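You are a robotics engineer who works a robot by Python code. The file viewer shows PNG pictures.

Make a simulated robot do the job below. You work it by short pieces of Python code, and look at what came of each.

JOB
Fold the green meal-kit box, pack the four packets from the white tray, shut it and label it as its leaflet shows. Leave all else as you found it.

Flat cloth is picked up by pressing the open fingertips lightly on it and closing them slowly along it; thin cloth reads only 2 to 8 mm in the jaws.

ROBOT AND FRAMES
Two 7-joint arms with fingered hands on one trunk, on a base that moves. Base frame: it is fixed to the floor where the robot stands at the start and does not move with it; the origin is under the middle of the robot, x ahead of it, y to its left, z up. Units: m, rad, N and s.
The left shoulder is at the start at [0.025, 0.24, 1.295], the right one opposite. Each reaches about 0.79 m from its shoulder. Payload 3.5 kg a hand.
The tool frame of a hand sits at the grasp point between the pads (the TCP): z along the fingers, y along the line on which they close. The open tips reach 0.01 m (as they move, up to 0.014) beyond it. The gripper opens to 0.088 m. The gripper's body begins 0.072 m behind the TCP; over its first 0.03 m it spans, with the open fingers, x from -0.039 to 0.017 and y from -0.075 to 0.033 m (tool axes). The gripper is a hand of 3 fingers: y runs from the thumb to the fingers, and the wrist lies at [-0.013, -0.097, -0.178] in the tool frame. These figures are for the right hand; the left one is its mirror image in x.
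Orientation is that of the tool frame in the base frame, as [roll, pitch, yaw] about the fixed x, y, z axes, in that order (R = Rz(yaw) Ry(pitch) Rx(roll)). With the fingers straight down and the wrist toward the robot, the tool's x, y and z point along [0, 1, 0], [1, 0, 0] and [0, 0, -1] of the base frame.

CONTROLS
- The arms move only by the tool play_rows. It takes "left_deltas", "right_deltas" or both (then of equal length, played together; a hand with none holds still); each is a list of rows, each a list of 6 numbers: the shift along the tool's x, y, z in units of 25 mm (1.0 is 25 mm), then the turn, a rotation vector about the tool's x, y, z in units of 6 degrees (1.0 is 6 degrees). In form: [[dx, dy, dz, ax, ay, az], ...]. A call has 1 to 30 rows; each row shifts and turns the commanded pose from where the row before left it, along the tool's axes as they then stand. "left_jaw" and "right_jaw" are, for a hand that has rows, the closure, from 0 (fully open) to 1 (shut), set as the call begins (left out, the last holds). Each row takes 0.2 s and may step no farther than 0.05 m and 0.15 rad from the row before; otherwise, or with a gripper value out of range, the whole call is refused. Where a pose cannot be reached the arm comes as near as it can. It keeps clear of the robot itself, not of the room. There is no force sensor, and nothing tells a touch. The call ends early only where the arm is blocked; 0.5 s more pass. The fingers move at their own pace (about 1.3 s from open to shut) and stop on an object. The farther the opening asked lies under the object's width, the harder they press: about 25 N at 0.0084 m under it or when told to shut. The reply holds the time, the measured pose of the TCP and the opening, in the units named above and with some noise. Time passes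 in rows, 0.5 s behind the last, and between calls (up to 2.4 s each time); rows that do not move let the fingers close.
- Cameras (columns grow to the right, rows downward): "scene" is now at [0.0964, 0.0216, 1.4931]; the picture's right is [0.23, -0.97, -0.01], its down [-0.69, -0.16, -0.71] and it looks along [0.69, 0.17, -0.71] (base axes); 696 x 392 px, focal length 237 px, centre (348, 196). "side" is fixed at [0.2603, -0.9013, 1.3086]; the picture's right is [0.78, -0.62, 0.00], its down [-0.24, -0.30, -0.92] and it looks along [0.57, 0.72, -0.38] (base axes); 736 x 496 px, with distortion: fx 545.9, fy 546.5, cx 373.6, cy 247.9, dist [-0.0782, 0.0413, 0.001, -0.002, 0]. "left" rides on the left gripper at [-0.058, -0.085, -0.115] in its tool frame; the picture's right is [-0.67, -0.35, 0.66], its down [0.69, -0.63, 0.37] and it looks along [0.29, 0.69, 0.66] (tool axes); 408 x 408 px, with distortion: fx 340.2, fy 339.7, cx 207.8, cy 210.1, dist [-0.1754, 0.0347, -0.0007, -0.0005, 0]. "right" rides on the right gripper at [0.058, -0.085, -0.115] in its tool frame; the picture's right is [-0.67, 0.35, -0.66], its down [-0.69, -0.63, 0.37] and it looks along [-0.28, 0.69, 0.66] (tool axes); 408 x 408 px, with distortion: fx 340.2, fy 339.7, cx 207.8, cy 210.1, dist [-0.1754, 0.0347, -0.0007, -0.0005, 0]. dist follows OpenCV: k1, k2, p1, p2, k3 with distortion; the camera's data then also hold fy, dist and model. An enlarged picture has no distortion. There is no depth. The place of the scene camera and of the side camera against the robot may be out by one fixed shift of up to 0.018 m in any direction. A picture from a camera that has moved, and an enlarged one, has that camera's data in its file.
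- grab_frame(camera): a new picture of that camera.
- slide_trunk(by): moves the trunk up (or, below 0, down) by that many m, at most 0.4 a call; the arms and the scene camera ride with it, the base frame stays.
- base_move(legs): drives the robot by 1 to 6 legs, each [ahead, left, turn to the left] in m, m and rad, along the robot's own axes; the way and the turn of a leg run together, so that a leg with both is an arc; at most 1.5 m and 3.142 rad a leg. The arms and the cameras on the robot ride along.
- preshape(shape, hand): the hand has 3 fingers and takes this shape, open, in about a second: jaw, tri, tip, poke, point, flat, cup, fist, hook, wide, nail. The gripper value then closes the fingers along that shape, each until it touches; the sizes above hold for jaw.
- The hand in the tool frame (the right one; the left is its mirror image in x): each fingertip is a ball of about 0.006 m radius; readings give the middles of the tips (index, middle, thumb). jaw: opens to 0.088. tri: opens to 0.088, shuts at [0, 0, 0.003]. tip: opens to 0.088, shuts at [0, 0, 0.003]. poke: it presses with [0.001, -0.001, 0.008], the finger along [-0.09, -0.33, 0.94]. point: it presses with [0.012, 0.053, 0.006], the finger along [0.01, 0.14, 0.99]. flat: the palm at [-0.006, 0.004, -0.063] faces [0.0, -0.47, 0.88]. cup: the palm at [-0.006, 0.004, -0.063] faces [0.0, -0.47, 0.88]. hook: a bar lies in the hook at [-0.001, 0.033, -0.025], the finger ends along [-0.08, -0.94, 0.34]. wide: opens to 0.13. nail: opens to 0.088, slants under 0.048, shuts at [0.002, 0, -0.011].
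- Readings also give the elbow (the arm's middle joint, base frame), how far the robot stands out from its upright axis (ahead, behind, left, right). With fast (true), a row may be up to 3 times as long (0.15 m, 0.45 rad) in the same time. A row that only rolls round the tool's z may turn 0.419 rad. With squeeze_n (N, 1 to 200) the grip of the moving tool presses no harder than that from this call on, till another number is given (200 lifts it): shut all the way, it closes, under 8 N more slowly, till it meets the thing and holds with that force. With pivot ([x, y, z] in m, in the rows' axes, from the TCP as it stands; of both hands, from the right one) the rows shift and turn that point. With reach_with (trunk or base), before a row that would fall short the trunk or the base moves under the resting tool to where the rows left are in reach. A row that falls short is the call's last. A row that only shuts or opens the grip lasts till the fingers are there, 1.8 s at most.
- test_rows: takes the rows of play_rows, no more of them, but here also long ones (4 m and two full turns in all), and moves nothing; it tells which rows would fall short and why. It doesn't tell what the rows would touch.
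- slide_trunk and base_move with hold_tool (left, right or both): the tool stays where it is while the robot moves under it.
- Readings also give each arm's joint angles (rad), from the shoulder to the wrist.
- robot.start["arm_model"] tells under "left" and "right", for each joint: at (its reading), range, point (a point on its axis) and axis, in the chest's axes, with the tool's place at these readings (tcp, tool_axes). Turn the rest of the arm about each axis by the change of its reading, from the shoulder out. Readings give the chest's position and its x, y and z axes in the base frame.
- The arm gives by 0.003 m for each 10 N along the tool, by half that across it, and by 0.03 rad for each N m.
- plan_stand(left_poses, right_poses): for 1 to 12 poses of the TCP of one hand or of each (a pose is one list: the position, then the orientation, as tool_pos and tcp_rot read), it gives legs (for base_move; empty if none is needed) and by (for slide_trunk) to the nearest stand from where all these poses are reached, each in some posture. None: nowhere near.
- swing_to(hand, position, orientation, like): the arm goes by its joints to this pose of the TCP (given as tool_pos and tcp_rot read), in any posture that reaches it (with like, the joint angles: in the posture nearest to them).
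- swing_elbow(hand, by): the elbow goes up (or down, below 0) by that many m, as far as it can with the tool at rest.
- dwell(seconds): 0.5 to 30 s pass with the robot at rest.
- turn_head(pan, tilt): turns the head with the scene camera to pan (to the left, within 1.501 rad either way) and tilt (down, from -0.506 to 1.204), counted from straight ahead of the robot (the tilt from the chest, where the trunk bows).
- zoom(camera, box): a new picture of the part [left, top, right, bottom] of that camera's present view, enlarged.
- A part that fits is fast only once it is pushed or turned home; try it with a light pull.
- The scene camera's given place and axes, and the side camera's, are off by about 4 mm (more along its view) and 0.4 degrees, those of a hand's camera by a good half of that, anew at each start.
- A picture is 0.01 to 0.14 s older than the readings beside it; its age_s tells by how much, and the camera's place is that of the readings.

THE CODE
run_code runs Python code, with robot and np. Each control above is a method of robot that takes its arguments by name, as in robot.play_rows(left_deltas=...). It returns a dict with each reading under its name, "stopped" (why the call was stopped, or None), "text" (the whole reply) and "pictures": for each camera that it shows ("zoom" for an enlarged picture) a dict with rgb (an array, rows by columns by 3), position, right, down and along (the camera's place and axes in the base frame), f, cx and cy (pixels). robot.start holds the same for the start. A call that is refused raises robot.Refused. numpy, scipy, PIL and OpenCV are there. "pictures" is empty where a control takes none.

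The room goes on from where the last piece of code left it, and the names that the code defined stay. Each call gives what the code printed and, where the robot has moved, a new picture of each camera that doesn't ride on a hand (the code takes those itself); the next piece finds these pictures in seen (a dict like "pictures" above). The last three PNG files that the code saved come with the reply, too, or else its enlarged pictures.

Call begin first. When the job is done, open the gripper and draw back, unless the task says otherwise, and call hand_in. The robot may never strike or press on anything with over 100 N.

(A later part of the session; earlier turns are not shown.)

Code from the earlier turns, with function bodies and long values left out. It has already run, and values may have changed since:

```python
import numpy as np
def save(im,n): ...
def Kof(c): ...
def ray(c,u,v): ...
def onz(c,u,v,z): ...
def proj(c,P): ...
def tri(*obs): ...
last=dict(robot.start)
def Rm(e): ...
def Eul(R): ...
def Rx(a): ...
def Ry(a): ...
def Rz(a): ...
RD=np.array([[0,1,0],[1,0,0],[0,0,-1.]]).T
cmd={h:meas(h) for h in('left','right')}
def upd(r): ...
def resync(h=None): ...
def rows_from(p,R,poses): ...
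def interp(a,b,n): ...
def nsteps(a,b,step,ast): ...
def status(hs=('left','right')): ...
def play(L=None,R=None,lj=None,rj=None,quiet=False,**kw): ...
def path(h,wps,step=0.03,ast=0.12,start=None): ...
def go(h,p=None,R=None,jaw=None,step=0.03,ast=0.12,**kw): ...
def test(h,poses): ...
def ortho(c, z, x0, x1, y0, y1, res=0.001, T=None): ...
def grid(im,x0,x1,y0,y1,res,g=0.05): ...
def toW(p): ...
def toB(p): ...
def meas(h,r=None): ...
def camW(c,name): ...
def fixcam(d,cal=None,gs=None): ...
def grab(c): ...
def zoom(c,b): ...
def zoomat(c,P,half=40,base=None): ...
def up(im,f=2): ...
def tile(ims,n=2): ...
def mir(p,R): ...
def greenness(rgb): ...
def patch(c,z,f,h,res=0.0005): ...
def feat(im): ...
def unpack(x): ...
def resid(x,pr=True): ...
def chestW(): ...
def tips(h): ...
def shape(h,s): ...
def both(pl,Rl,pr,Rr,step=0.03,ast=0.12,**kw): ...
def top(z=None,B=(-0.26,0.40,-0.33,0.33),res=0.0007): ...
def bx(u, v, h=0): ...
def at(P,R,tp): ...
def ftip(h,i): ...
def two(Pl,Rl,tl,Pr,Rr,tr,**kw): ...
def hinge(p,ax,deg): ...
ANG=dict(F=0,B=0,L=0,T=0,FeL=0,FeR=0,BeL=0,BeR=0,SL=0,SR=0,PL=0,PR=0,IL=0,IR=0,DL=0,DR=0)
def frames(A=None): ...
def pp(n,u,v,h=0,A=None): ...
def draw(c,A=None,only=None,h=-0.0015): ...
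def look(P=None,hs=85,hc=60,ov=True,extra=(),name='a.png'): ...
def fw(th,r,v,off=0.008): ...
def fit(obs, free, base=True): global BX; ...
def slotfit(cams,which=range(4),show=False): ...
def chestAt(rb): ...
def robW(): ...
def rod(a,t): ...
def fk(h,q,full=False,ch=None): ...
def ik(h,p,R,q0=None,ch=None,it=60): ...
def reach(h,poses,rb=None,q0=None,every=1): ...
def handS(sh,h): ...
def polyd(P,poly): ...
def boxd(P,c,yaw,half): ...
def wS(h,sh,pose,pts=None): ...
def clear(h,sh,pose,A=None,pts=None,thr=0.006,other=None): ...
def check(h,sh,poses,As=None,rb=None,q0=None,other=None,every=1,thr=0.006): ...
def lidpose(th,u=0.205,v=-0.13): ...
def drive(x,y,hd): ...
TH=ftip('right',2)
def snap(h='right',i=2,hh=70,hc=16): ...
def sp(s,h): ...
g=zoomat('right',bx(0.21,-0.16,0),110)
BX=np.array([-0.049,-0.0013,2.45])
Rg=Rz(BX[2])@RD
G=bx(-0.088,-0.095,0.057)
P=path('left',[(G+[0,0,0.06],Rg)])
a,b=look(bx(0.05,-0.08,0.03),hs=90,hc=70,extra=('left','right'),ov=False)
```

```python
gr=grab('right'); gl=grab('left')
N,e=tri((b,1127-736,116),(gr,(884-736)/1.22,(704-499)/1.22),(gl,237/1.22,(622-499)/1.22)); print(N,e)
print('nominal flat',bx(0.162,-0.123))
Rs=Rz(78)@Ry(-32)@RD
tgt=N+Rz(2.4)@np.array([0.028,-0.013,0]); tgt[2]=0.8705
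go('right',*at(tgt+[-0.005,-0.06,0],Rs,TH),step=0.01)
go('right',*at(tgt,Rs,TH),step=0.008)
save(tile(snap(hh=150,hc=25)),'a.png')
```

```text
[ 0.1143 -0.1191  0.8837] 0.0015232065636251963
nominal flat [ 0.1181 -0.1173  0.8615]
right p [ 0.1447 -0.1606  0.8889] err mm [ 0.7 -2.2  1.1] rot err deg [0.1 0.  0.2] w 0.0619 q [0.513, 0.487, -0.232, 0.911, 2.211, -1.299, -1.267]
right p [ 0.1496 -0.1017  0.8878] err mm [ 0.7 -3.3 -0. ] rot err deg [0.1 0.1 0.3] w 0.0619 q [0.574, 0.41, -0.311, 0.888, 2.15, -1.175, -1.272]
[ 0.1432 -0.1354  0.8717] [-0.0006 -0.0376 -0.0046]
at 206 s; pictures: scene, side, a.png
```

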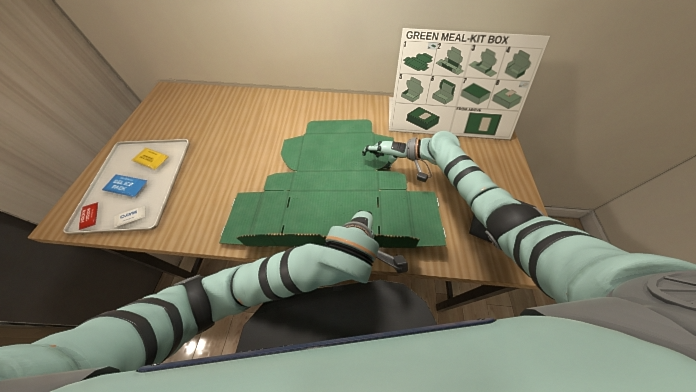

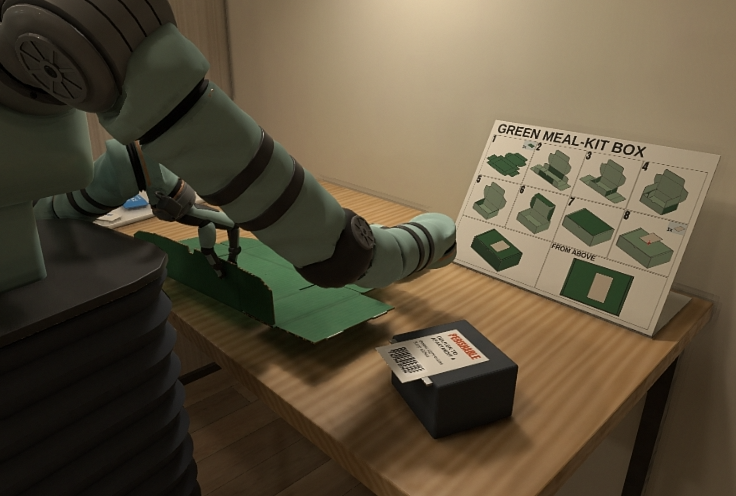

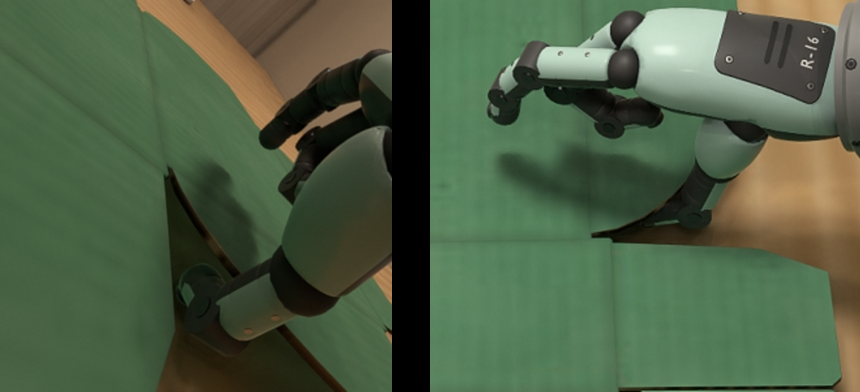

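```python
go('left',G+[0,0.002,0.002],Rg,step=0.005)
go('left',jaw=0.45); go('left',cmd['left'][0]+[0,0,0.07])
a=zoomat('scene',bx(0.05,0,0),70); slotfit([a],which=(1,3))
hold2=(bx(-0.005,0.04,-0.011),Rz(-58)@RD)
go('left',hold2[0]+[0,0,0.125],hold2[1]); shape('left','wide'); go('left',jaw=0,quiet=True)
go('left',hold2[0]+[0,0,0.02],step=0.02); go('left',hold2[0],step=0.004); print(tips('left'))
a=zoomat('scene',bx(0.05,0,0),70)
save(tile([a['rgb'],draw(a)]+snap(hh=150,hc=25)),'a.png')
```

```text
left p [-0.132  -0.0996  0.9199] err mm [ 0.8 -1.6 -0.6] rot err deg [-0.2 -0.1  0.1] w 0.0 q [0.469, 0.049, -1.269, 1.904, 0.571, -2.173, 1.974]
left p [-0.1319 -0.0995  0.9198] err mm [ 0.9 -1.5 -0.7] rot err deg [-0.2 -0.1  0.1] w 0.0469 q [0.469, 0.049, -1.267, 1.904, 0.571, -2.173, 1.974]
left p [-0.1324 -0.0996  0.9901] err mm [ 0.5 -1.7 -0.4] rot err deg [ 0.2  0.1 -0.2] w 0.0472 q [0.436, -0.066, -1.136, 2.037, 0.745, -2.522, 2.0]
1 slots
left p [-0.0561  0.0362  0.9761] err mm [-0.4 -2.2  0.6] rot err deg [0.3 0.2 0. ] w 0.0472 q [0.812, 0.724, -1.044, 1.995, 1.323, -1.192, 0.403]
left p [-0.0552  0.0392  0.8718] err mm [0.5 0.7 1.3] rot err deg [0.3 0.2 0. ] w 0.1291 q [0.66, 0.621, -1.114, 1.756, 1.154, -0.972, 0.164]
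left p [-0.0551  0.0376  0.8549] err mm [ 0.6 -0.9  4.4] rot err deg [-0.3 -0.3  0.1] w 0.1298 q [0.634, 0.604, -1.121, 1.705, 1.129, -0.911, 0.108]
[[-0.022  -0.0257  0.8673]
 [-0.0082 -0.019   0.8681]
 [-0.0922  0.0982  0.8687]]
[ 0.1425 -0.1317  0.8686] [-0.0004 -0.0374 -0.0022]
at 219 s; pictures: scene, side, a.png
```

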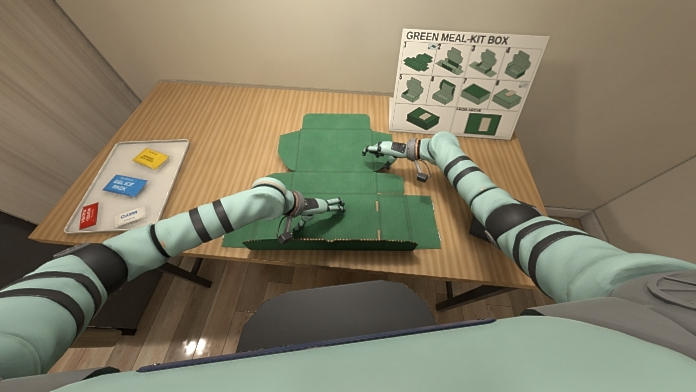

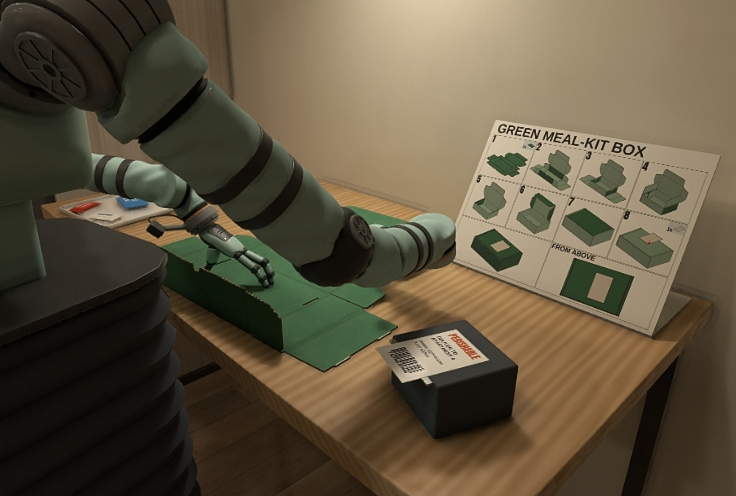

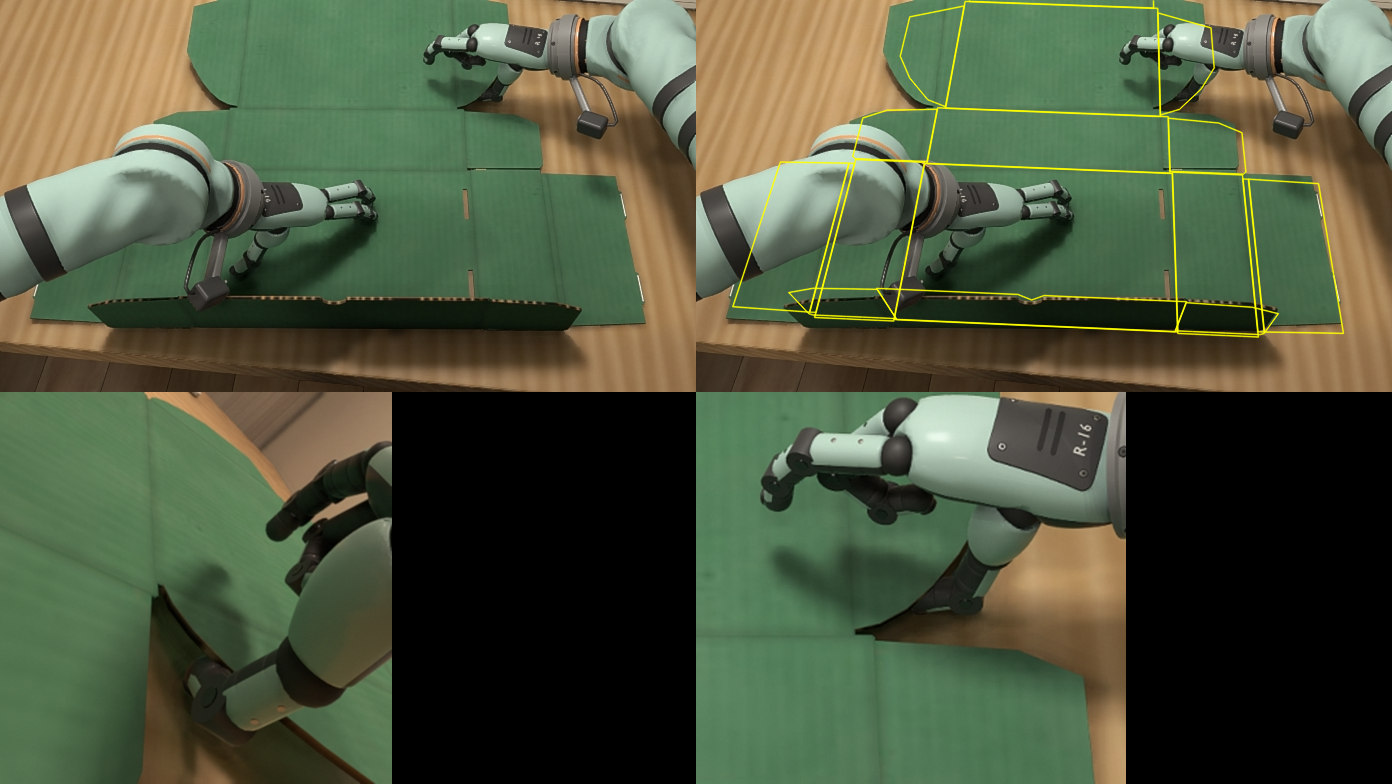

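```python
fit([(a,'0',0.0455,-0.1262,0,465,203),(a,'IL',-0.081,0.2865,0,29,319),(a,'IR',0.081,-0.2865,0,616,177),(a,'IR',-0.081,-0.2865,0,645,323)],[])
def inbox(P): return Rz(-BX[2])@(np.array(P)-bx(0,0,0))
print(inbox(tips('right')[2]))
def lidpose(th,u=0.19,v=-0.135):
    P=pp('B',u,v,-0.0095,{'B':th}); roll=np.interp(th,[0,20,110],[0,5,62]); yaw=np.interp(th,[8,40],[75,88]); tilt=np.interp(th,[8,35],[34,46])
    return at(P,Rz(BX[2])@Ry(-roll)@Rz(yaw)@Ry(-tilt)@RD,TH)
ths=list(range(10,111,10))
check('right','nail3',[lidpose(t) for t in ths],[{'B':t,'DR':25} for t in ths],other=('left','wide',cmd['left']))
print(clear('left','wide',cmd['left'],{'B':110},thr=0.02))
print(test('right',[lidpose(t) for t in ths]))
```

```text
BX [-0.0518  0.0027  4.5238] {} res mm [ 0.4  0.9  1.3 -0.1 -1.5 -1.2 -0.3  1.2]
[ 0.1831 -0.1493  0.0071]
0 [ 0.6  0.4 -0.3  0.8  2.2 -1.2 -1.4]  {'thb1-DR': 2, 'thb2-DR': -3, 'thbT-DR': 4, 'thb2-table': 5, 'thbT-table': 5}
1 [ 0.6  0.4 -0.3  0.8  2.3 -1.3 -1.5]  {'thb1-DR': -1, 'thb2-DR': -4, 'thbT-DR': 4}
2 [ 0.6  0.4 -0.2  0.8  2.4 -1.4 -1.5]  {'thb1-DR': -3, 'thb2-DR': -2, 'thbT-DR': 4}
3 [ 0.5  0.4 -0.2  0.9  2.5 -1.5 -1.6]  {'thb1-DR': -5, 'thb2-DR': -3, 'thbT-DR': 4}
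4 [ 0.5  0.4 -0.2  1.1  2.4 -1.5 -1.6]  {'thb1-DR': -6, 'thb2-DR': -4, 'thbT-DR': 4}
5 [ 0.4  0.4 -0.2  1.3  2.4 -1.4 -1.7]  {'thb1-DR': -7, 'thb2-DR': -5, 'thbT-DR': 4, 'palm-DR': 6}
6 [ 0.3  0.4 -0.2  1.4  2.3 -1.4 -1.8]  {'thb1-DR': -7, 'thb2-DR': -5, 'thbT-DR': 4, 'palm-DR': 3}
7 [ 0.2  0.4 -0.2  1.5  2.3 -1.3 -1.8]  {'thb1-DR': -9, 'thb2-DR': -5, 'thbT-DR': 4, 'palm-DR': 1}
8 [ 0.1  0.4 -0.2  1.6  2.3 -1.3 -1.9]  {'thb1-DR': -10, 'thb2-DR': -4, 'thbT-DR': 4, 'palm-DR': -3}
9 [ 0.1  0.4 -0.2  1.7  2.3 -1.3 -2.1]  {'midT-DR': 6, 'thb1-DR': -10, 'thb2-DR': -3, 'thbT-DR': 4, 'palm-DR': -7}
10 [-0.   0.4 -0.1  1.7  2.3 -1.3 -2.2]  {'mid2-DR': 6, 'midT-DR': 4, 'thb1-DR': -12, 'thb2-DR': -2, 'thbT-DR': 4, 'palm-DR': -10}
{'idx2-0': 8, 'idxT-0': -5, 'mid2-0': 6, 'midT-0': -6, 'thb2-0': 0, 'thbT-0': -5, 'cam-F': 19, 'ring-L': 20, 'wrist-L': 3, 'wrist-T': 18, 'wrist-DL': 2, 'idx2-table': 11, 'idxT-table': -2, 'mid2-table': 9, 'midT-table': -3, 'thb2-table': 3, 'thbT-table': -2}
every row is in reach
right fingertips at the last pose, as now bent (base frame): [[0.656, -0.155, 0.985], [0.67, -0.208, 0.988], [0.71, -0.198, 0.958]]
at 219 s; pictures: scene, side
```

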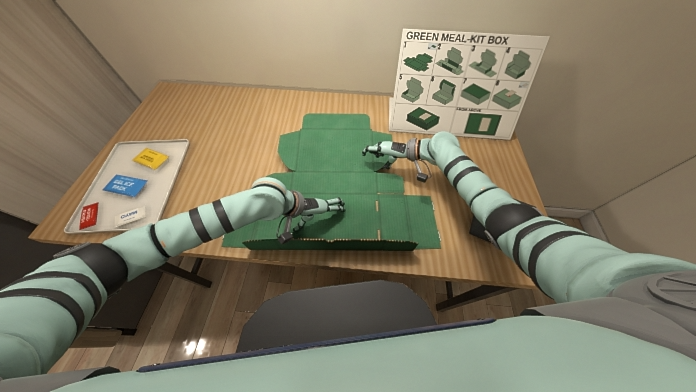

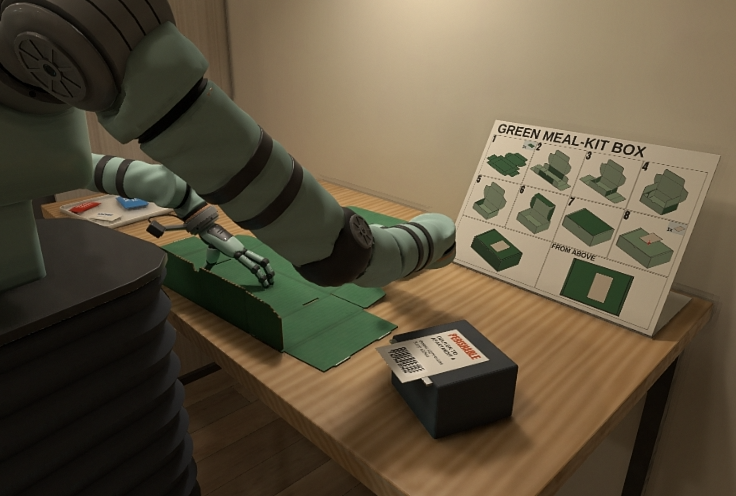

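```python
def lidpose(th,u=0.19,v=-0.135):
    P=pp('B',u,v,-0.0095,{'B':th}); roll=np.interp(th,[0,20,110],[0,5,62]); yaw=np.interp(th,[8,40],[72,85]); tilt=np.interp(th,[8,25],[34,48])
    return at(P,Rz(BX[2])@Ry(-roll)@Rz(yaw)@Ry(-tilt)@RD,TH)
ims=[]
play(R=path('right',[lidpose(11,0.185,-0.147),lidpose(15,0.187,-0.143),lidpose(19,0.189,-0.140)],0.004,0.04)); ims+=snap(hh=150,hc=25)
play(R=path('right',[lidpose(25,0.19,-0.137),lidpose(32,0.19,-0.135)],0.004,0.04)); ims+=snap(hh=150,hc=25)
save(tile(ims),'a.png')
```

```text
right p [ 0.148  -0.0947  0.908 ] err mm [ 1.5 -1.3 -1.6] rot err deg [0.2 0.  0. ] w 0.0618 q [0.574, 0.349, -0.171, 0.784, 2.347, -1.358, -1.487]
[ 0.1454 -0.1245  0.8846] [-0.0002 -0.0378 -0.0041]
right p [ 0.1315 -0.0933  0.9318] err mm [-0.6 -2.2 -2.1] rot err deg [ 0.3 -0.  -0. ] w 0.0619 q [0.548, 0.344, -0.126, 0.843, 2.436, -1.511, -1.564]
[ 0.1355 -0.1211  0.9061] [-0.0002 -0.0378 -0.0041]
at 223 s; pictures: scene, side, a.png
```

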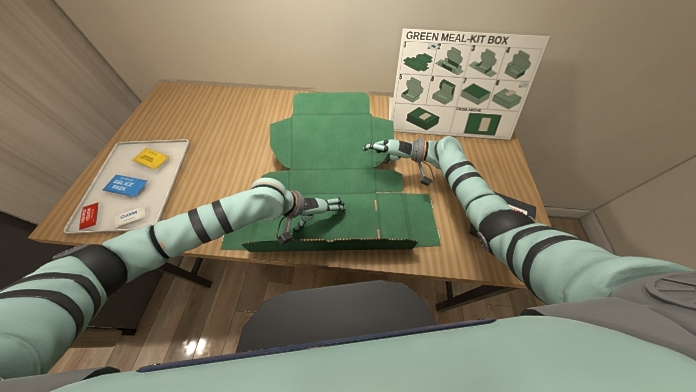

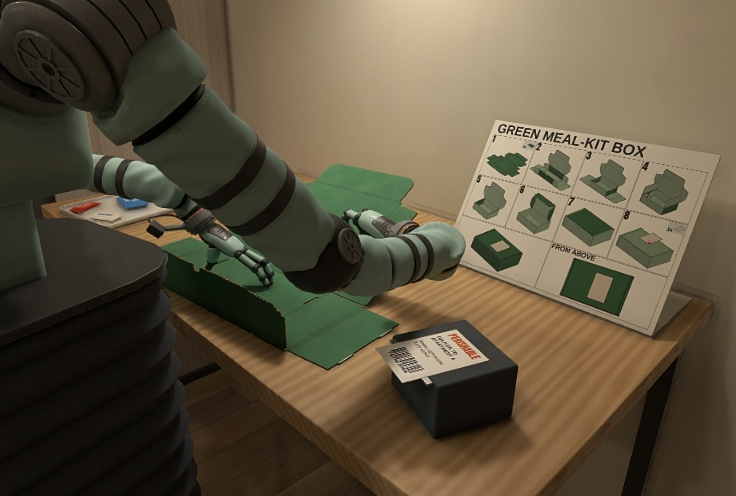

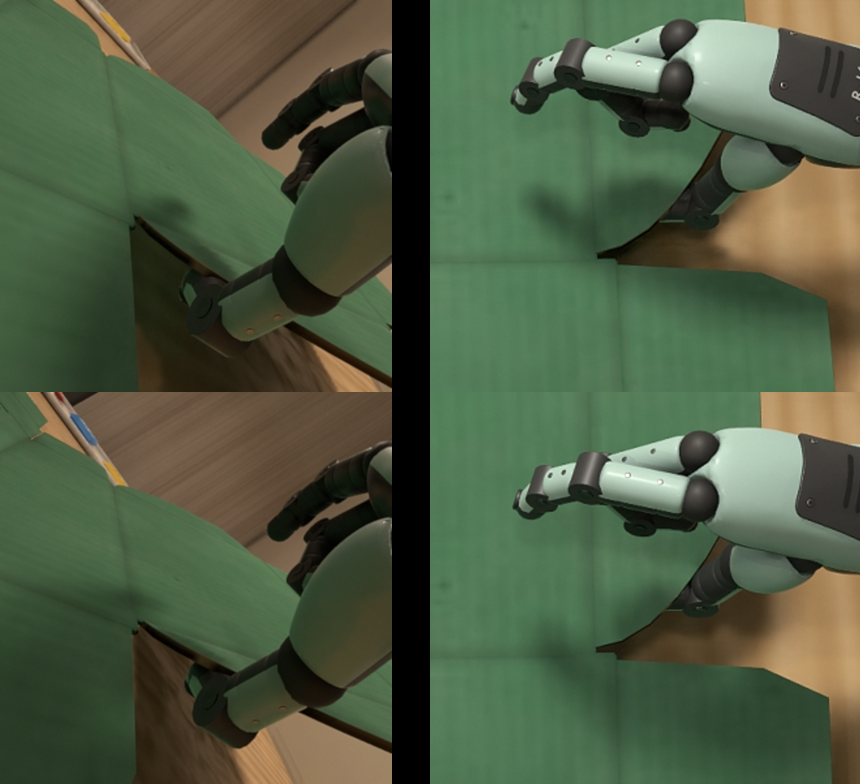

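```python
a=zoomat('scene',bx(0.05,0,0.03),85)
ANG['B']=30
save(tile([a['rgb'],draw(a)]),'a.png')
slotfit([a],which=(1,3)); print(inbox(tips('right')[2]))
```

```text
1 slots
[ 0.1769 -0.1381  0.0446]
at 223 s; pictures: a.png
```

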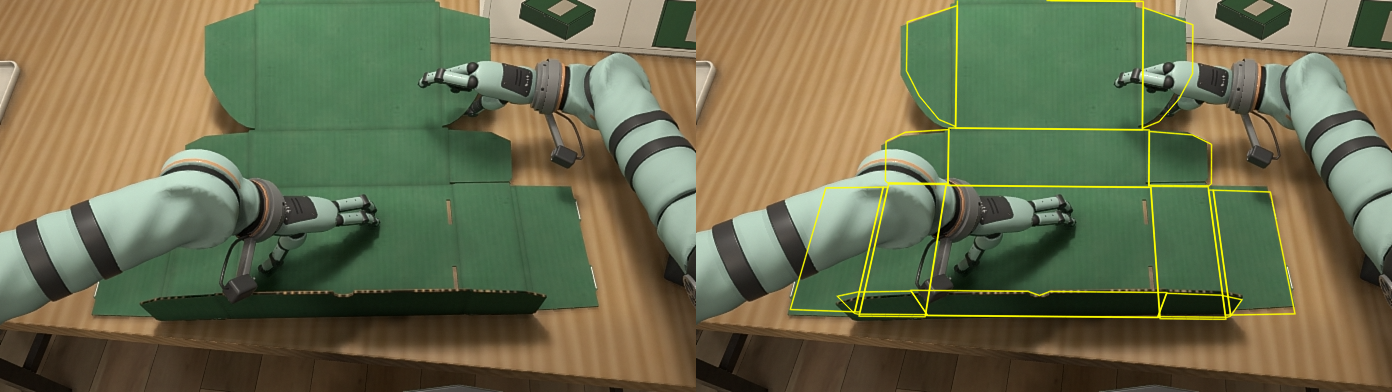

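```python
fit([(a,'0',0.0455,-0.1262,0,449,211),(a,'IL',-0.081,0.2865,0,92,314),(a,'IR',0.081,-0.2865,0,571,186),(a,'IR',-0.081,-0.2865,0,598,306),(a,'B',0.161,0.125,0,252,129)],['B'])
q=np.linalg.inv(frames()['B'])@np.r_[tips('right')[2],1]; print(q)
def lidpose(th,u=0.188,v=-0.139):
    P=pp('B',u,v,-0.0095,{'B':th}); roll=th-24; yaw=np.interp(th,[8,40],[72,85])-1; tilt=48
    return at(P,Rz(BX[2])@Ry(-roll)@Rz(yaw)@Ry(-tilt)@RD,TH)
ths=list(range(40,111,10))
check('right','nail3',[lidpose(t) for t in ths],[{'B':t,'DR':5} for t in ths],other=('left','wide',cmd['left']))
play(R=[lidpose(t) for t in np.arange(35,71,2.5)])
save(tile(snap(hh=150,hc=25)),'a.png')
```

```text
BX [-0.0511  0.0042  5.9271] {'B': 28.9} res mm [ 0.2  0.3  0.3 -0.1 -0.7 -0.3  0.1  0.4  0.  -0.1]
[ 0.1841 -0.1438 -0.0028  1.    ]
0 [ 0.5  0.4 -0.1  0.9  2.4 -1.6 -1.6]  {'thb2-DR': -2, 'thbT-DR': 0}
1 [ 0.4  0.4 -0.1  1.1  2.4 -1.5 -1.7]  {'thb2-DR': -2, 'thbT-DR': 0}
2 [ 0.3  0.4 -0.1  1.2  2.4 -1.5 -1.8]  {'thb2-DR': -2, 'thbT-DR': 0}
3 [ 0.3  0.3 -0.1  1.4  2.4 -1.5 -1.9]  {'thb2-DR': -2, 'thbT-DR': 0}
4 [ 0.2  0.3 -0.1  1.4  2.4 -1.5 -2.1]  {'thb2-DR': -2, 'thbT-DR': 0}
5 [ 0.1  0.3 -0.   1.5  2.4 -1.5 -2.3]  {'thb2-DR': -2, 'thbT-DR': 0}
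6 [ 0.1  0.3 -0.   1.5  2.4 -1.6 -2.5]  {'thb2-DR': -2, 'thbT-DR': 0}
7 [-0.   0.2 -0.   1.5  2.4 -1.6 -2.7]  {'cam-IR': 4, 'thb2-DR': -2, 'thbT-DR': 0}
right p [ 0.0729 -0.0969  0.9702] err mm [ 1.4 -1.2 -1.8] rot err deg [ 0.1  0.3 -0.1] w 0.0621 q [0.265, 0.307, -0.03, 1.353, 2.344, -1.531, -1.902]
[ 0.0922 -0.1226  0.9497] [ 0.0002 -0.038  -0.0031]
at 226 s; pictures: scene, side, a.png
```

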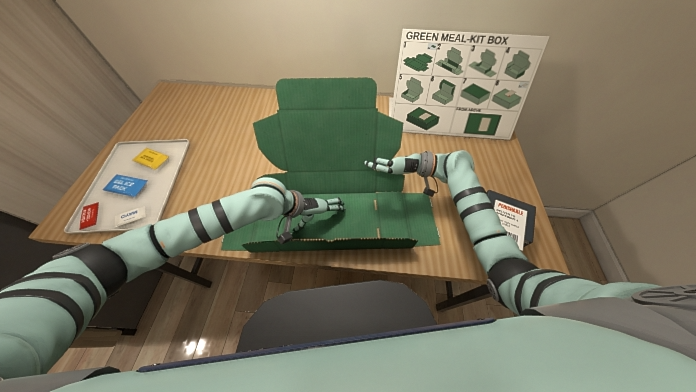

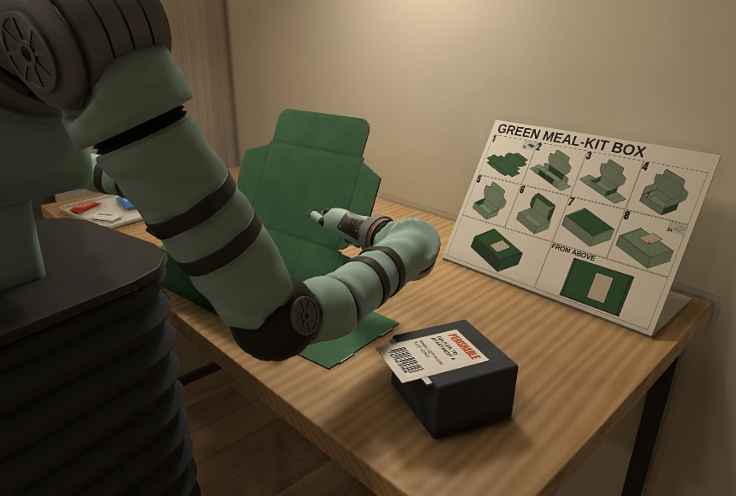

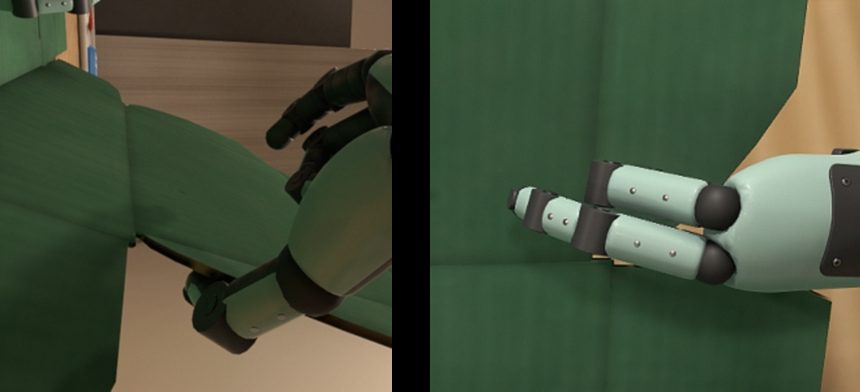

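```python
print(toW(last['right_elbow']))
def lidpose(th,u=0.188,v=-0.139):
    P=pp('B',u,v,-0.0095,{'B':th}); roll=np.interp(th,[0,80,105],[-24,56,70]); yaw=84; tilt=48
    return at(P,Rz(BX[2])@Ry(-roll)@Rz(yaw)@Ry(-tilt)@RD,TH)
play(R=[lidpose(t) for t in np.arange(72.5,103,2.5)]); print(toW(last['right_elbow']))
ANG['B']=102; a,b=look(bx(0.03,0,0.1),hs=130,hc=95,name='a.png')
play(R=[lidpose(t) for t in np.arange(100,39,-4)])
ANG['B']=60; a,b=look(bx(0.03,0,0.1),hs=130,hc=95,name='b.png')
```

```text
[-0.227  -0.36    1.0201]
right p [ 0.0118 -0.1046  0.9715] err mm [ 2.4 -2.5 -0.6] rot err deg [0.3 0.2 0.1] w 0.062 q [0.047, 0.232, 0.014, 1.573, 2.342, -1.604, -2.267]
[-0.2959 -0.3593  1.0024]
right p [ 0.125  -0.0911  0.943 ] err mm [ 1.1 -0.8 -1.5] rot err deg [0.2 0.  0.2] w 0.0616 q [0.557, 0.358, -0.145, 0.866, 2.459, -1.567, -1.573]
at 233 s; pictures: scene, side, a.png, b.png
```

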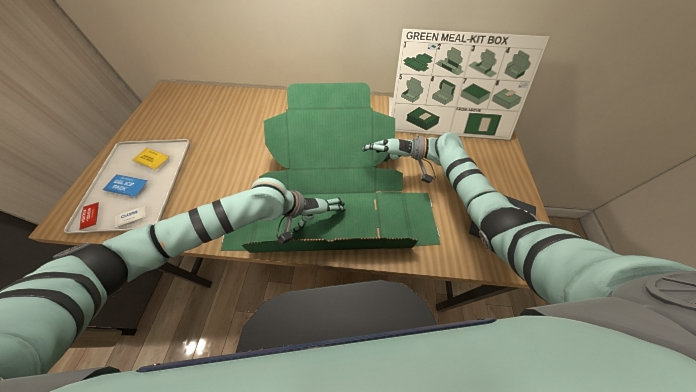

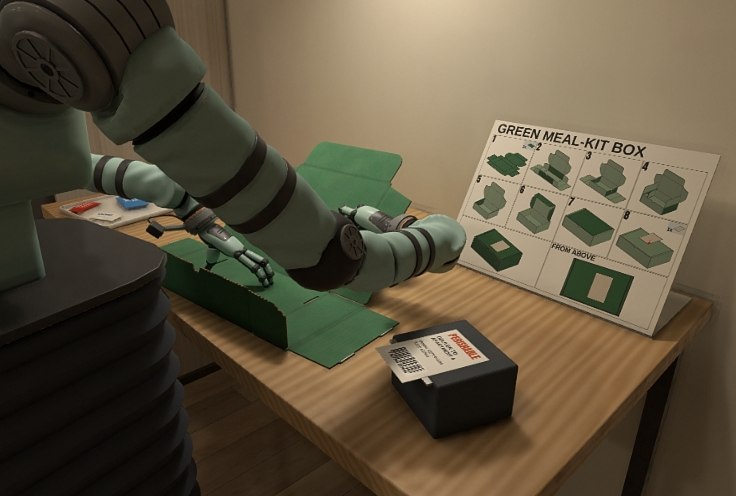

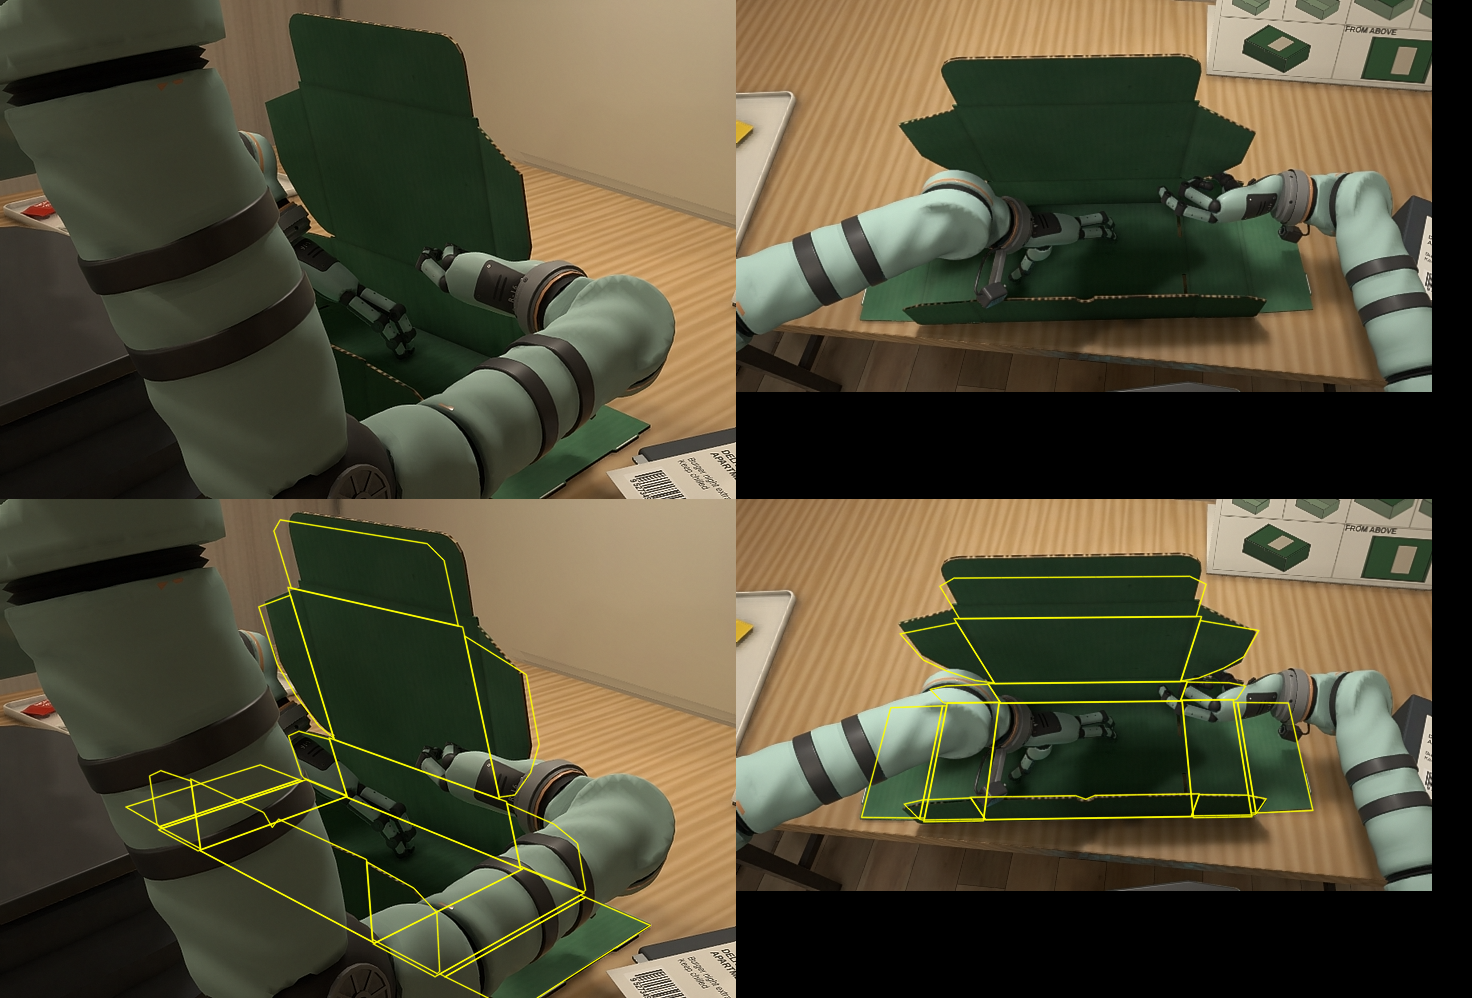

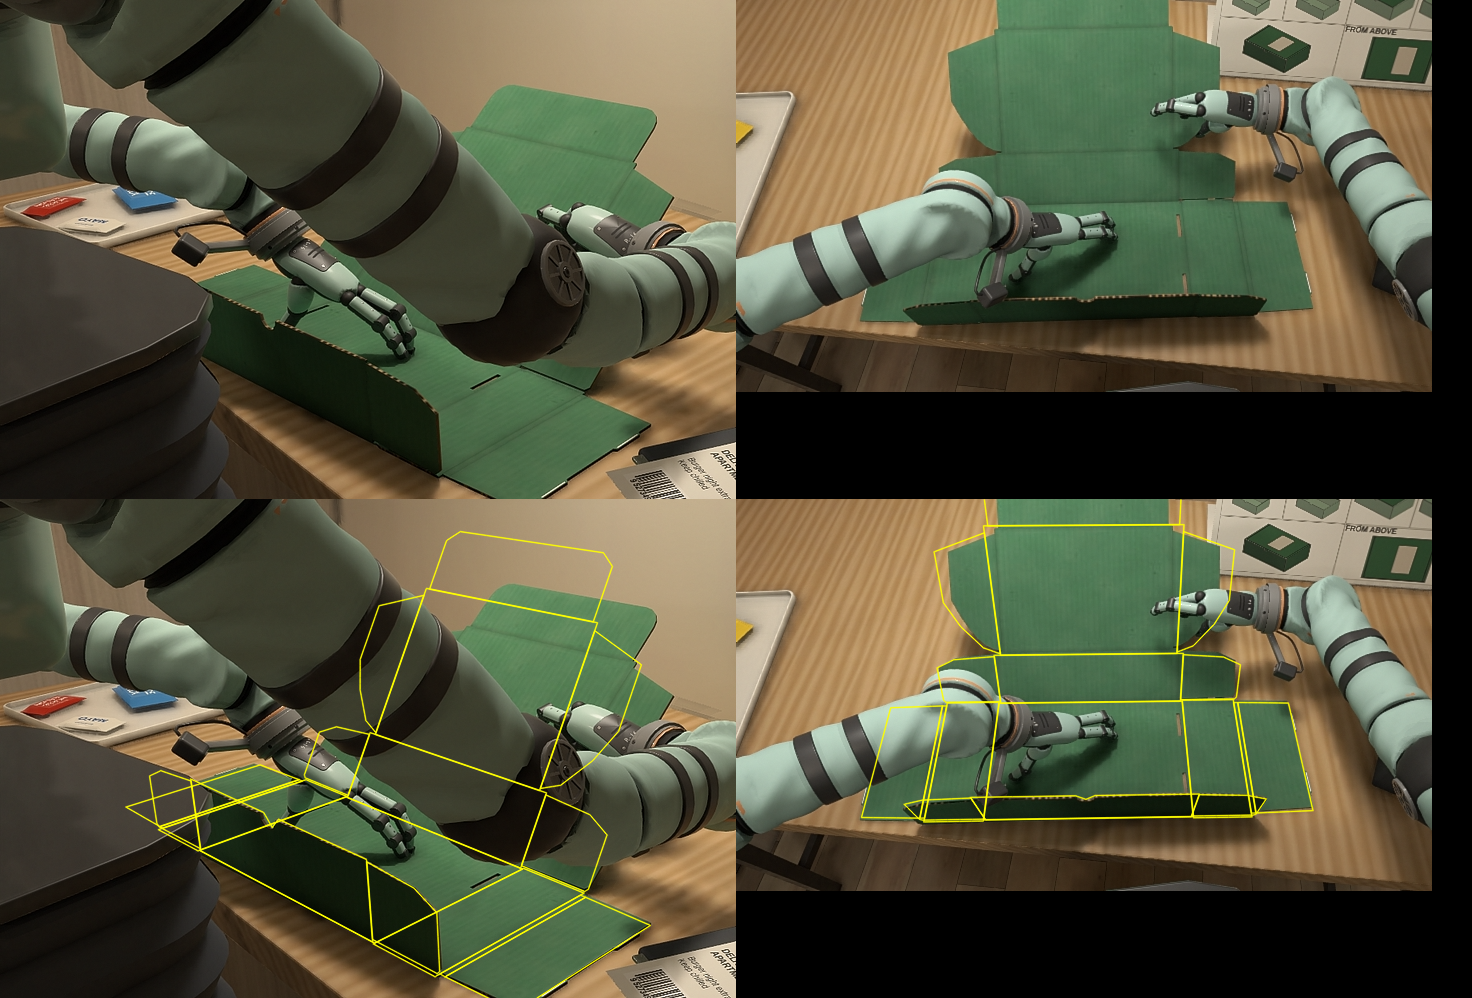

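```python
def Rb(): return Rz(BX[2])
for u,v,yw in[(-0.035,0.185,-90),(-0.035,0.185,-80),(-0.02,0.2,-80),(-0.04,0.17,-85)]:
    hp=(bx(u,v,-0.011),Rb()@Rz(yw)@RD); print(u,v,yw,np.round(ik('left',*hp)[0],1),round(ik('left',*hp)[1],4))
    for t in(120,130,140): print('  ',t,{k:x for k,x in clear('left','wide',hp,{'B':t},ik('left',*hp)[2],0.015).items() if not k.endswith(('table','-0','-SL','-IL','-PL'))})
def frame_from(tool_a,world_a,tool_b,world_b):
    def F(a,b):
        a=np.array(a,float);a/=np.linalg.norm(a);b=np.array(b,float);b-=a*(a@b);b/=np.linalg.norm(b);return np.array([a,b,np.cross(a,b)]).T
    return F(world_a,world_b)@F(tool_a,tool_b).T
FT=np.array([-0.009,0.088,-0.016])
def flatpose(th,u=0.215,v=-0.10,sl=0,up_=0):
    T=frames({'B':th})['B']; P=(T@[u,v,-0.0095,1])[:3]
    ax=Rz(up_)@np.array([0,np.cos(np.radians(sl)),np.sin(np.radians(sl))])
    return at(P,T[:3,:3]@frame_from((0,0.82,0.57),ax,(0,-0.57,0.82),(0,0,1)),FT)
ths=list(range(45,140,10))
for sl,up_ in[(0,15),(5,25)]:
    print(sl,up_); check('right','flat',[flatpose(t,sl=sl,up_=up_) for t in ths],[{'B':t} for t in ths],thr=0.01)
```

```text
-0.035 0.185 -90 [ 0.6  0.9 -1.1  1.6  1.9 -1.  -0.9] 0.0
   120 {}
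   130 {}
   140 {'palm-DL': 1}
-0.035 0.185 -80 [ 0.6  1.  -1.1  1.7  1.8 -0.9 -0.8] 0.0001
   120 {}
   130 {}
   140 {'mid1-DL': 14, 'palm-DL': 2}
-0.02 0.2 -80 [ 0.6  1.  -1.1  1.6  1.9 -0.9 -0.8] 0.0
   120 {}
   130 {}
   140 {'mid1-DL': 7, 'palm-DL': 3}
-0.04 0.17 -85 [ 0.6  0.9 -1.1  1.7  1.8 -0.9 -0.8] 0.0001
   120 {}
   130 {'ring-DL': 7}
   140 {'palm-DL': -3, 'ring-DL': 7}
0 15
0 [ 0.8  0.4 -0.1  0.4  2.8 -2.6  1.5] FAIL 0.062 {'idx2-L': 3, 'idxT-L': -1, 'mid1-L': 9, 'mid2-L': 2, 'midT-L': 0, 'thbT-L': 6, 'idx1-DR': 6, 'idx2-DR': 5, 'idxT-DR': 5, 'mid1-DR': 4, 'mid2-DR': 3, 'midT-DR': 6, 'thb1-DR': -10, 'thb2-DR': -9, 'thbT-DR': -6, 'palm-DR': 1}
1 [ 0.9  0.2  0.7  0.4  2.3 -2.8  1.6] FAIL 0.031 {'idx2-L': 3, 'idxT-L': -1, 'mid1-L': 9, 'mid2-L': 2, 'midT-L': 0, 'thbT-L': 6, 'idx1-DR': 6, 'idx2-DR': 5, 'idxT-DR': 5, 'mid1-DR': 4, 'mid2-DR': 3, 'midT-DR': 6, 'thb1-DR': -10, 'thb2-DR': -9, 'thbT-DR': -6, 'palm-DR': 1}
2 [ 0.9  0.3  0.5  0.3  2.4 -2.8  1.3]  {'idx2-L': 3, 'idxT-L': -1, 'mid1-L': 9, 'mid2-L': 2, 'midT-L': 0, 'thbT-L': 6, 'idx1-DR': 6, 'idx2-DR': 5, 'idxT-DR': 5, 'mid1-DR': 4, 'mid2-DR': 3, 'midT-DR': 6, 'thb1-DR': -10, 'thb2-DR': -9, 'thbT-DR': -6, 'palm-DR': 1}
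3 [ 0.6  0.2  0.3  0.9  2.7 -2.8  1.5]  {'idx2-L': 3, 'idxT-L': -1, 'mid1-L': 9, 'mid2-L': 2, 'midT-L': 0, 'thbT-L': 6, 'idx1-DR': 6, 'idx2-DR': 5, 'idxT-DR': 5, 'mid1-DR': 4, 'mid2-DR': 3, 'midT-DR': 6, 'thb1-DR': -10, 'thb2-DR': -9, 'thbT-DR': -6, 'palm-DR': 1}
4 [ 0.5  0.2  0.3  1.1  2.7 -2.8  1.4]  {'idx2-L': 3, 'idxT-L': -1, 'mid1-L': 9, 'mid2-L': 2, 'midT-L': 0, 'thbT-L': 6, 'idx1-DR': 6, 'idx2-DR': 5, 'idxT-DR': 5, 'mid1-DR': 4, 'mid2-DR': 3, 'midT-DR': 6, 'thb1-DR': -10, 'thb2-DR': -9, 'thbT-DR': -6, 'palm-DR': 1}
5 [ 0.4  0.1  0.4  1.3  2.6 -2.8  1.3]  {'idx2-L': 3, 'idxT-L': -1, 'mid1-L': 9, 'mid2-L': 2, 'midT-L': 0, 'thbT-L': 6, 'idx1-DR': 6, 'idx2-DR': 5, 'idxT-DR': 5, 'mid1-DR': 4, 'mid2-DR': 3, 'midT-DR': 6, 'thb1-DR': -10, 'thb2-DR': -9, 'thbT-DR': -6, 'palm-DR': 1}
6 [ 0.3  0.1  0.4  1.5  2.6 -2.8  1.2]  {'idx2-L': 3, 'idxT-L': -1, 'mid1-L': 9, 'mid2-L': 2, 'midT-L': 0, 'thbT-L': 6, 'idx1-DR': 6, 'idx2-DR': 5, 'idxT-DR': 5, 'mid1-DR': 4, 'mid2-DR': 3, 'midT-DR': 6, 'thb1-DR': -10, 'thb2-DR': -9, 'thbT-DR': -6, 'palm-DR': 1}
7 [ 0.2  0.   0.4  1.6  2.5 -2.8  1. ]  {'idx2-L': 3, 'idxT-L': -1, 'mid1-L': 9, 'mid2-L': 2, 'midT-L': 0, 'thbT-L': 6, 'idx1-DR': 6, 'idx2-DR': 5, 'idxT-DR': 5, 'mid1-DR': 4, 'mid2-DR': 3, 'midT-DR': 6, 'thb1-DR': -10, 'thb2-DR': -9, 'thbT-DR': -6, 'palm-DR': 1}
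8 [ 0.1 -0.1  0.4  1.7  2.4 -2.8  0.8]  {'idx2-L': 3, 'idxT-L': -1, 'mid1-L': 9, 'mid2-L': 2, 'midT-L': 0, 'thbT-L': 6, 'idx1-DR': 6, 'idx2-DR': 5, 'idxT-DR': 5, 'mid1-DR': 4, 'mid2-DR': 3, 'midT-DR': 6, 'thb1-DR': -10, 'thb2-DR': -9, 'thbT-DR': -6, 'palm-DR': 1}
9 [ 0.1 -0.2  0.5  1.8  2.3 -2.8  0.5]  {'idx2-L': 3, 'idxT-L': -1, 'mid1-L': 9, 'mid2-L': 2, 'midT-L': 0, 'thbT-L': 6, 'idx1-DR': 6, 'idx2-DR': 5, 'idxT-DR': 5, 'mid1-DR': 4, 'mid2-DR': 3, 'midT-DR': 6, 'thb1-DR': -10, 'thb2-DR': -9, 'thbT-DR': -6, 'palm-DR': 1}
5 25
0 [ 0.9  0.3  0.4  0.4  2.8 -2.8  2.2] FAIL 0.110 {'idx2-L': 5, 'idxT-L': -1, 'mid2-L': 3, 'midT-L': 0, 'thbT-L': 1, 'idx2-DR': 8, 'idxT-DR': 9, 'mid1-DR': 7, 'mid2-DR': 5, 'midT-DR': 8, 'thb1-DR': -7, 'thb2-DR': -3, 'thbT-DR': 0, 'palm-DR': 8}
1 [ 0.9  0.2  0.8  0.4  2.8 -2.8  3. ] FAIL 0.283 {'idx2-L': 5, 'idxT-L': -1, 'mid2-L': 3, 'midT-L': 0, 'thbT-L': 1, 'idx2-DR': 8, 'idxT-DR': 9, 'mid1-DR': 7, 'mid2-DR': 5, 'midT-DR': 8, 'thb1-DR': -7, 'thb2-DR': -3, 'thbT-DR': 0, 'palm-DR': 8}
2 [ 0.8  0.2  1.   0.4  2.8 -2.8  3. ] FAIL 0.336 {'idx2-L': 5, 'idxT-L': -1, 'mid2-L': 3, 'midT-L': 0, 'thbT-L': 1, 'idx2-DR': 8, 'idxT-DR': 9, 'mid1-DR': 7, 'mid2-DR': 5, 'midT-DR': 8, 'thb1-DR': -7, 'thb2-DR': -3, 'thbT-DR': 0, 'palm-DR': 8}
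3 [ 0.8  0.2  1.   0.4  2.8 -2.8  3. ] FAIL 0.374 {'idx2-L': 5, 'idxT-L': -1, 'mid2-L': 3, 'midT-L': 0, 'thbT-L': 1, 'idx2-DR': 8, 'idxT-DR': 9, 'mid1-DR': 7, 'mid2-DR': 5, 'midT-DR': 8, 'thb1-DR': -7, 'thb2-DR': -3, 'thbT-DR': 0, 'palm-DR': 8}
4 [ 0.8  0.2  0.9  0.4  2.8 -2.8  3. ] FAIL 0.410 {'idx2-L': 5, 'idxT-L': -1, 'mid2-L': 3, 'midT-L': 0, 'thbT-L': 1, 'idx2-DR': 8, 'idxT-DR': 9, 'mid1-DR': 7, 'mid2-DR': 5, 'midT-DR': 8, 'thb1-DR': -7, 'thb2-DR': -3, 'thbT-DR': 0, 'palm-DR': 8}
5 [ 0.8  0.2  1.1  0.4  2.8 -2.8  3. ] FAIL 0.474 {'idx2-L': 5, 'idxT-L': -1, 'mid2-L': 3, 'midT-L': 0, 'thbT-L': 1, 'idx2-DR': 8, 'idxT-DR': 9, 'mid1-DR': 7, 'mid2-DR': 5, 'midT-DR': 8, 'thb1-DR': -7, 'thb2-DR': -3, 'thbT-DR': 0, 'palm-DR': 8}
6 [ 0.7  0.2  1.4  0.4  2.8 -2.8  3. ] FAIL 0.543 {'idx2-L': 5, 'idxT-L': -1, 'mid2-L': 3, 'midT-L': 0, 'thbT-L': 1, 'idx2-DR': 8, 'idxT-DR': 9, 'mid1-DR': 7, 'mid2-DR': 5, 'midT-DR': 8, 'thb1-DR': -7, 'thb2-DR': -3, 'thbT-DR': 0, 'palm-DR': 8, 'fore-table': -34, 'fore-disp': -14}
7 [ 0.6  0.4  2.   0.3  2.8 -2.8  3. ] FAIL 0.649 {'idx2-L': 5, 'idxT-L': -1, 'mid2-L': 3, 'midT-L': 0, 'thbT-L': 1, 'idx2-DR': 8, 'idxT-DR': 9, 'mid1-DR': 7, 'mid2-DR': 5, 'midT-DR': 8, 'thb1-DR': -7, 'thb2-DR': -3, 'thbT-DR': 0, 'palm-DR': 8, 'fore-table': -54, 'fore-disp': -67}
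8 [ 0.2  0.4  2.5  0.2  2.8 -2.8  3. ] FAIL 0.759 {'idx2-L': 5, 'idxT-L': -1, 'mid2-L': 3, 'midT-L': 0, 'thbT-L': 1, 'idx2-DR': 8, 'idxT-DR': 9, 'mid1-DR': 7, 'mid2-DR': 5, 'midT-DR': 8, 'thb1-DR': -7, 'thb2-DR': -3, 'thbT-DR': 0, 'palm-DR': 8}
9 [ 0.1  0.4  2.5  0.2  2.8 -2.8  3. ] FAIL 0.796 {'idx2-L': 5, 'idxT-L': -1, 'mid2-L': 3, 'midT-L': 0, 'thbT-L': 1, 'idx2-DR': 8, 'idxT-DR': 9, 'mid1-DR': 7, 'mid2-DR': 5, 'midT-DR': 8, 'thb1-DR': -7, 'thb2-DR': -3, 'thbT-DR': 0, 'palm-DR': 8}
at 233 s; pictures: none, as the robot has not moved
```

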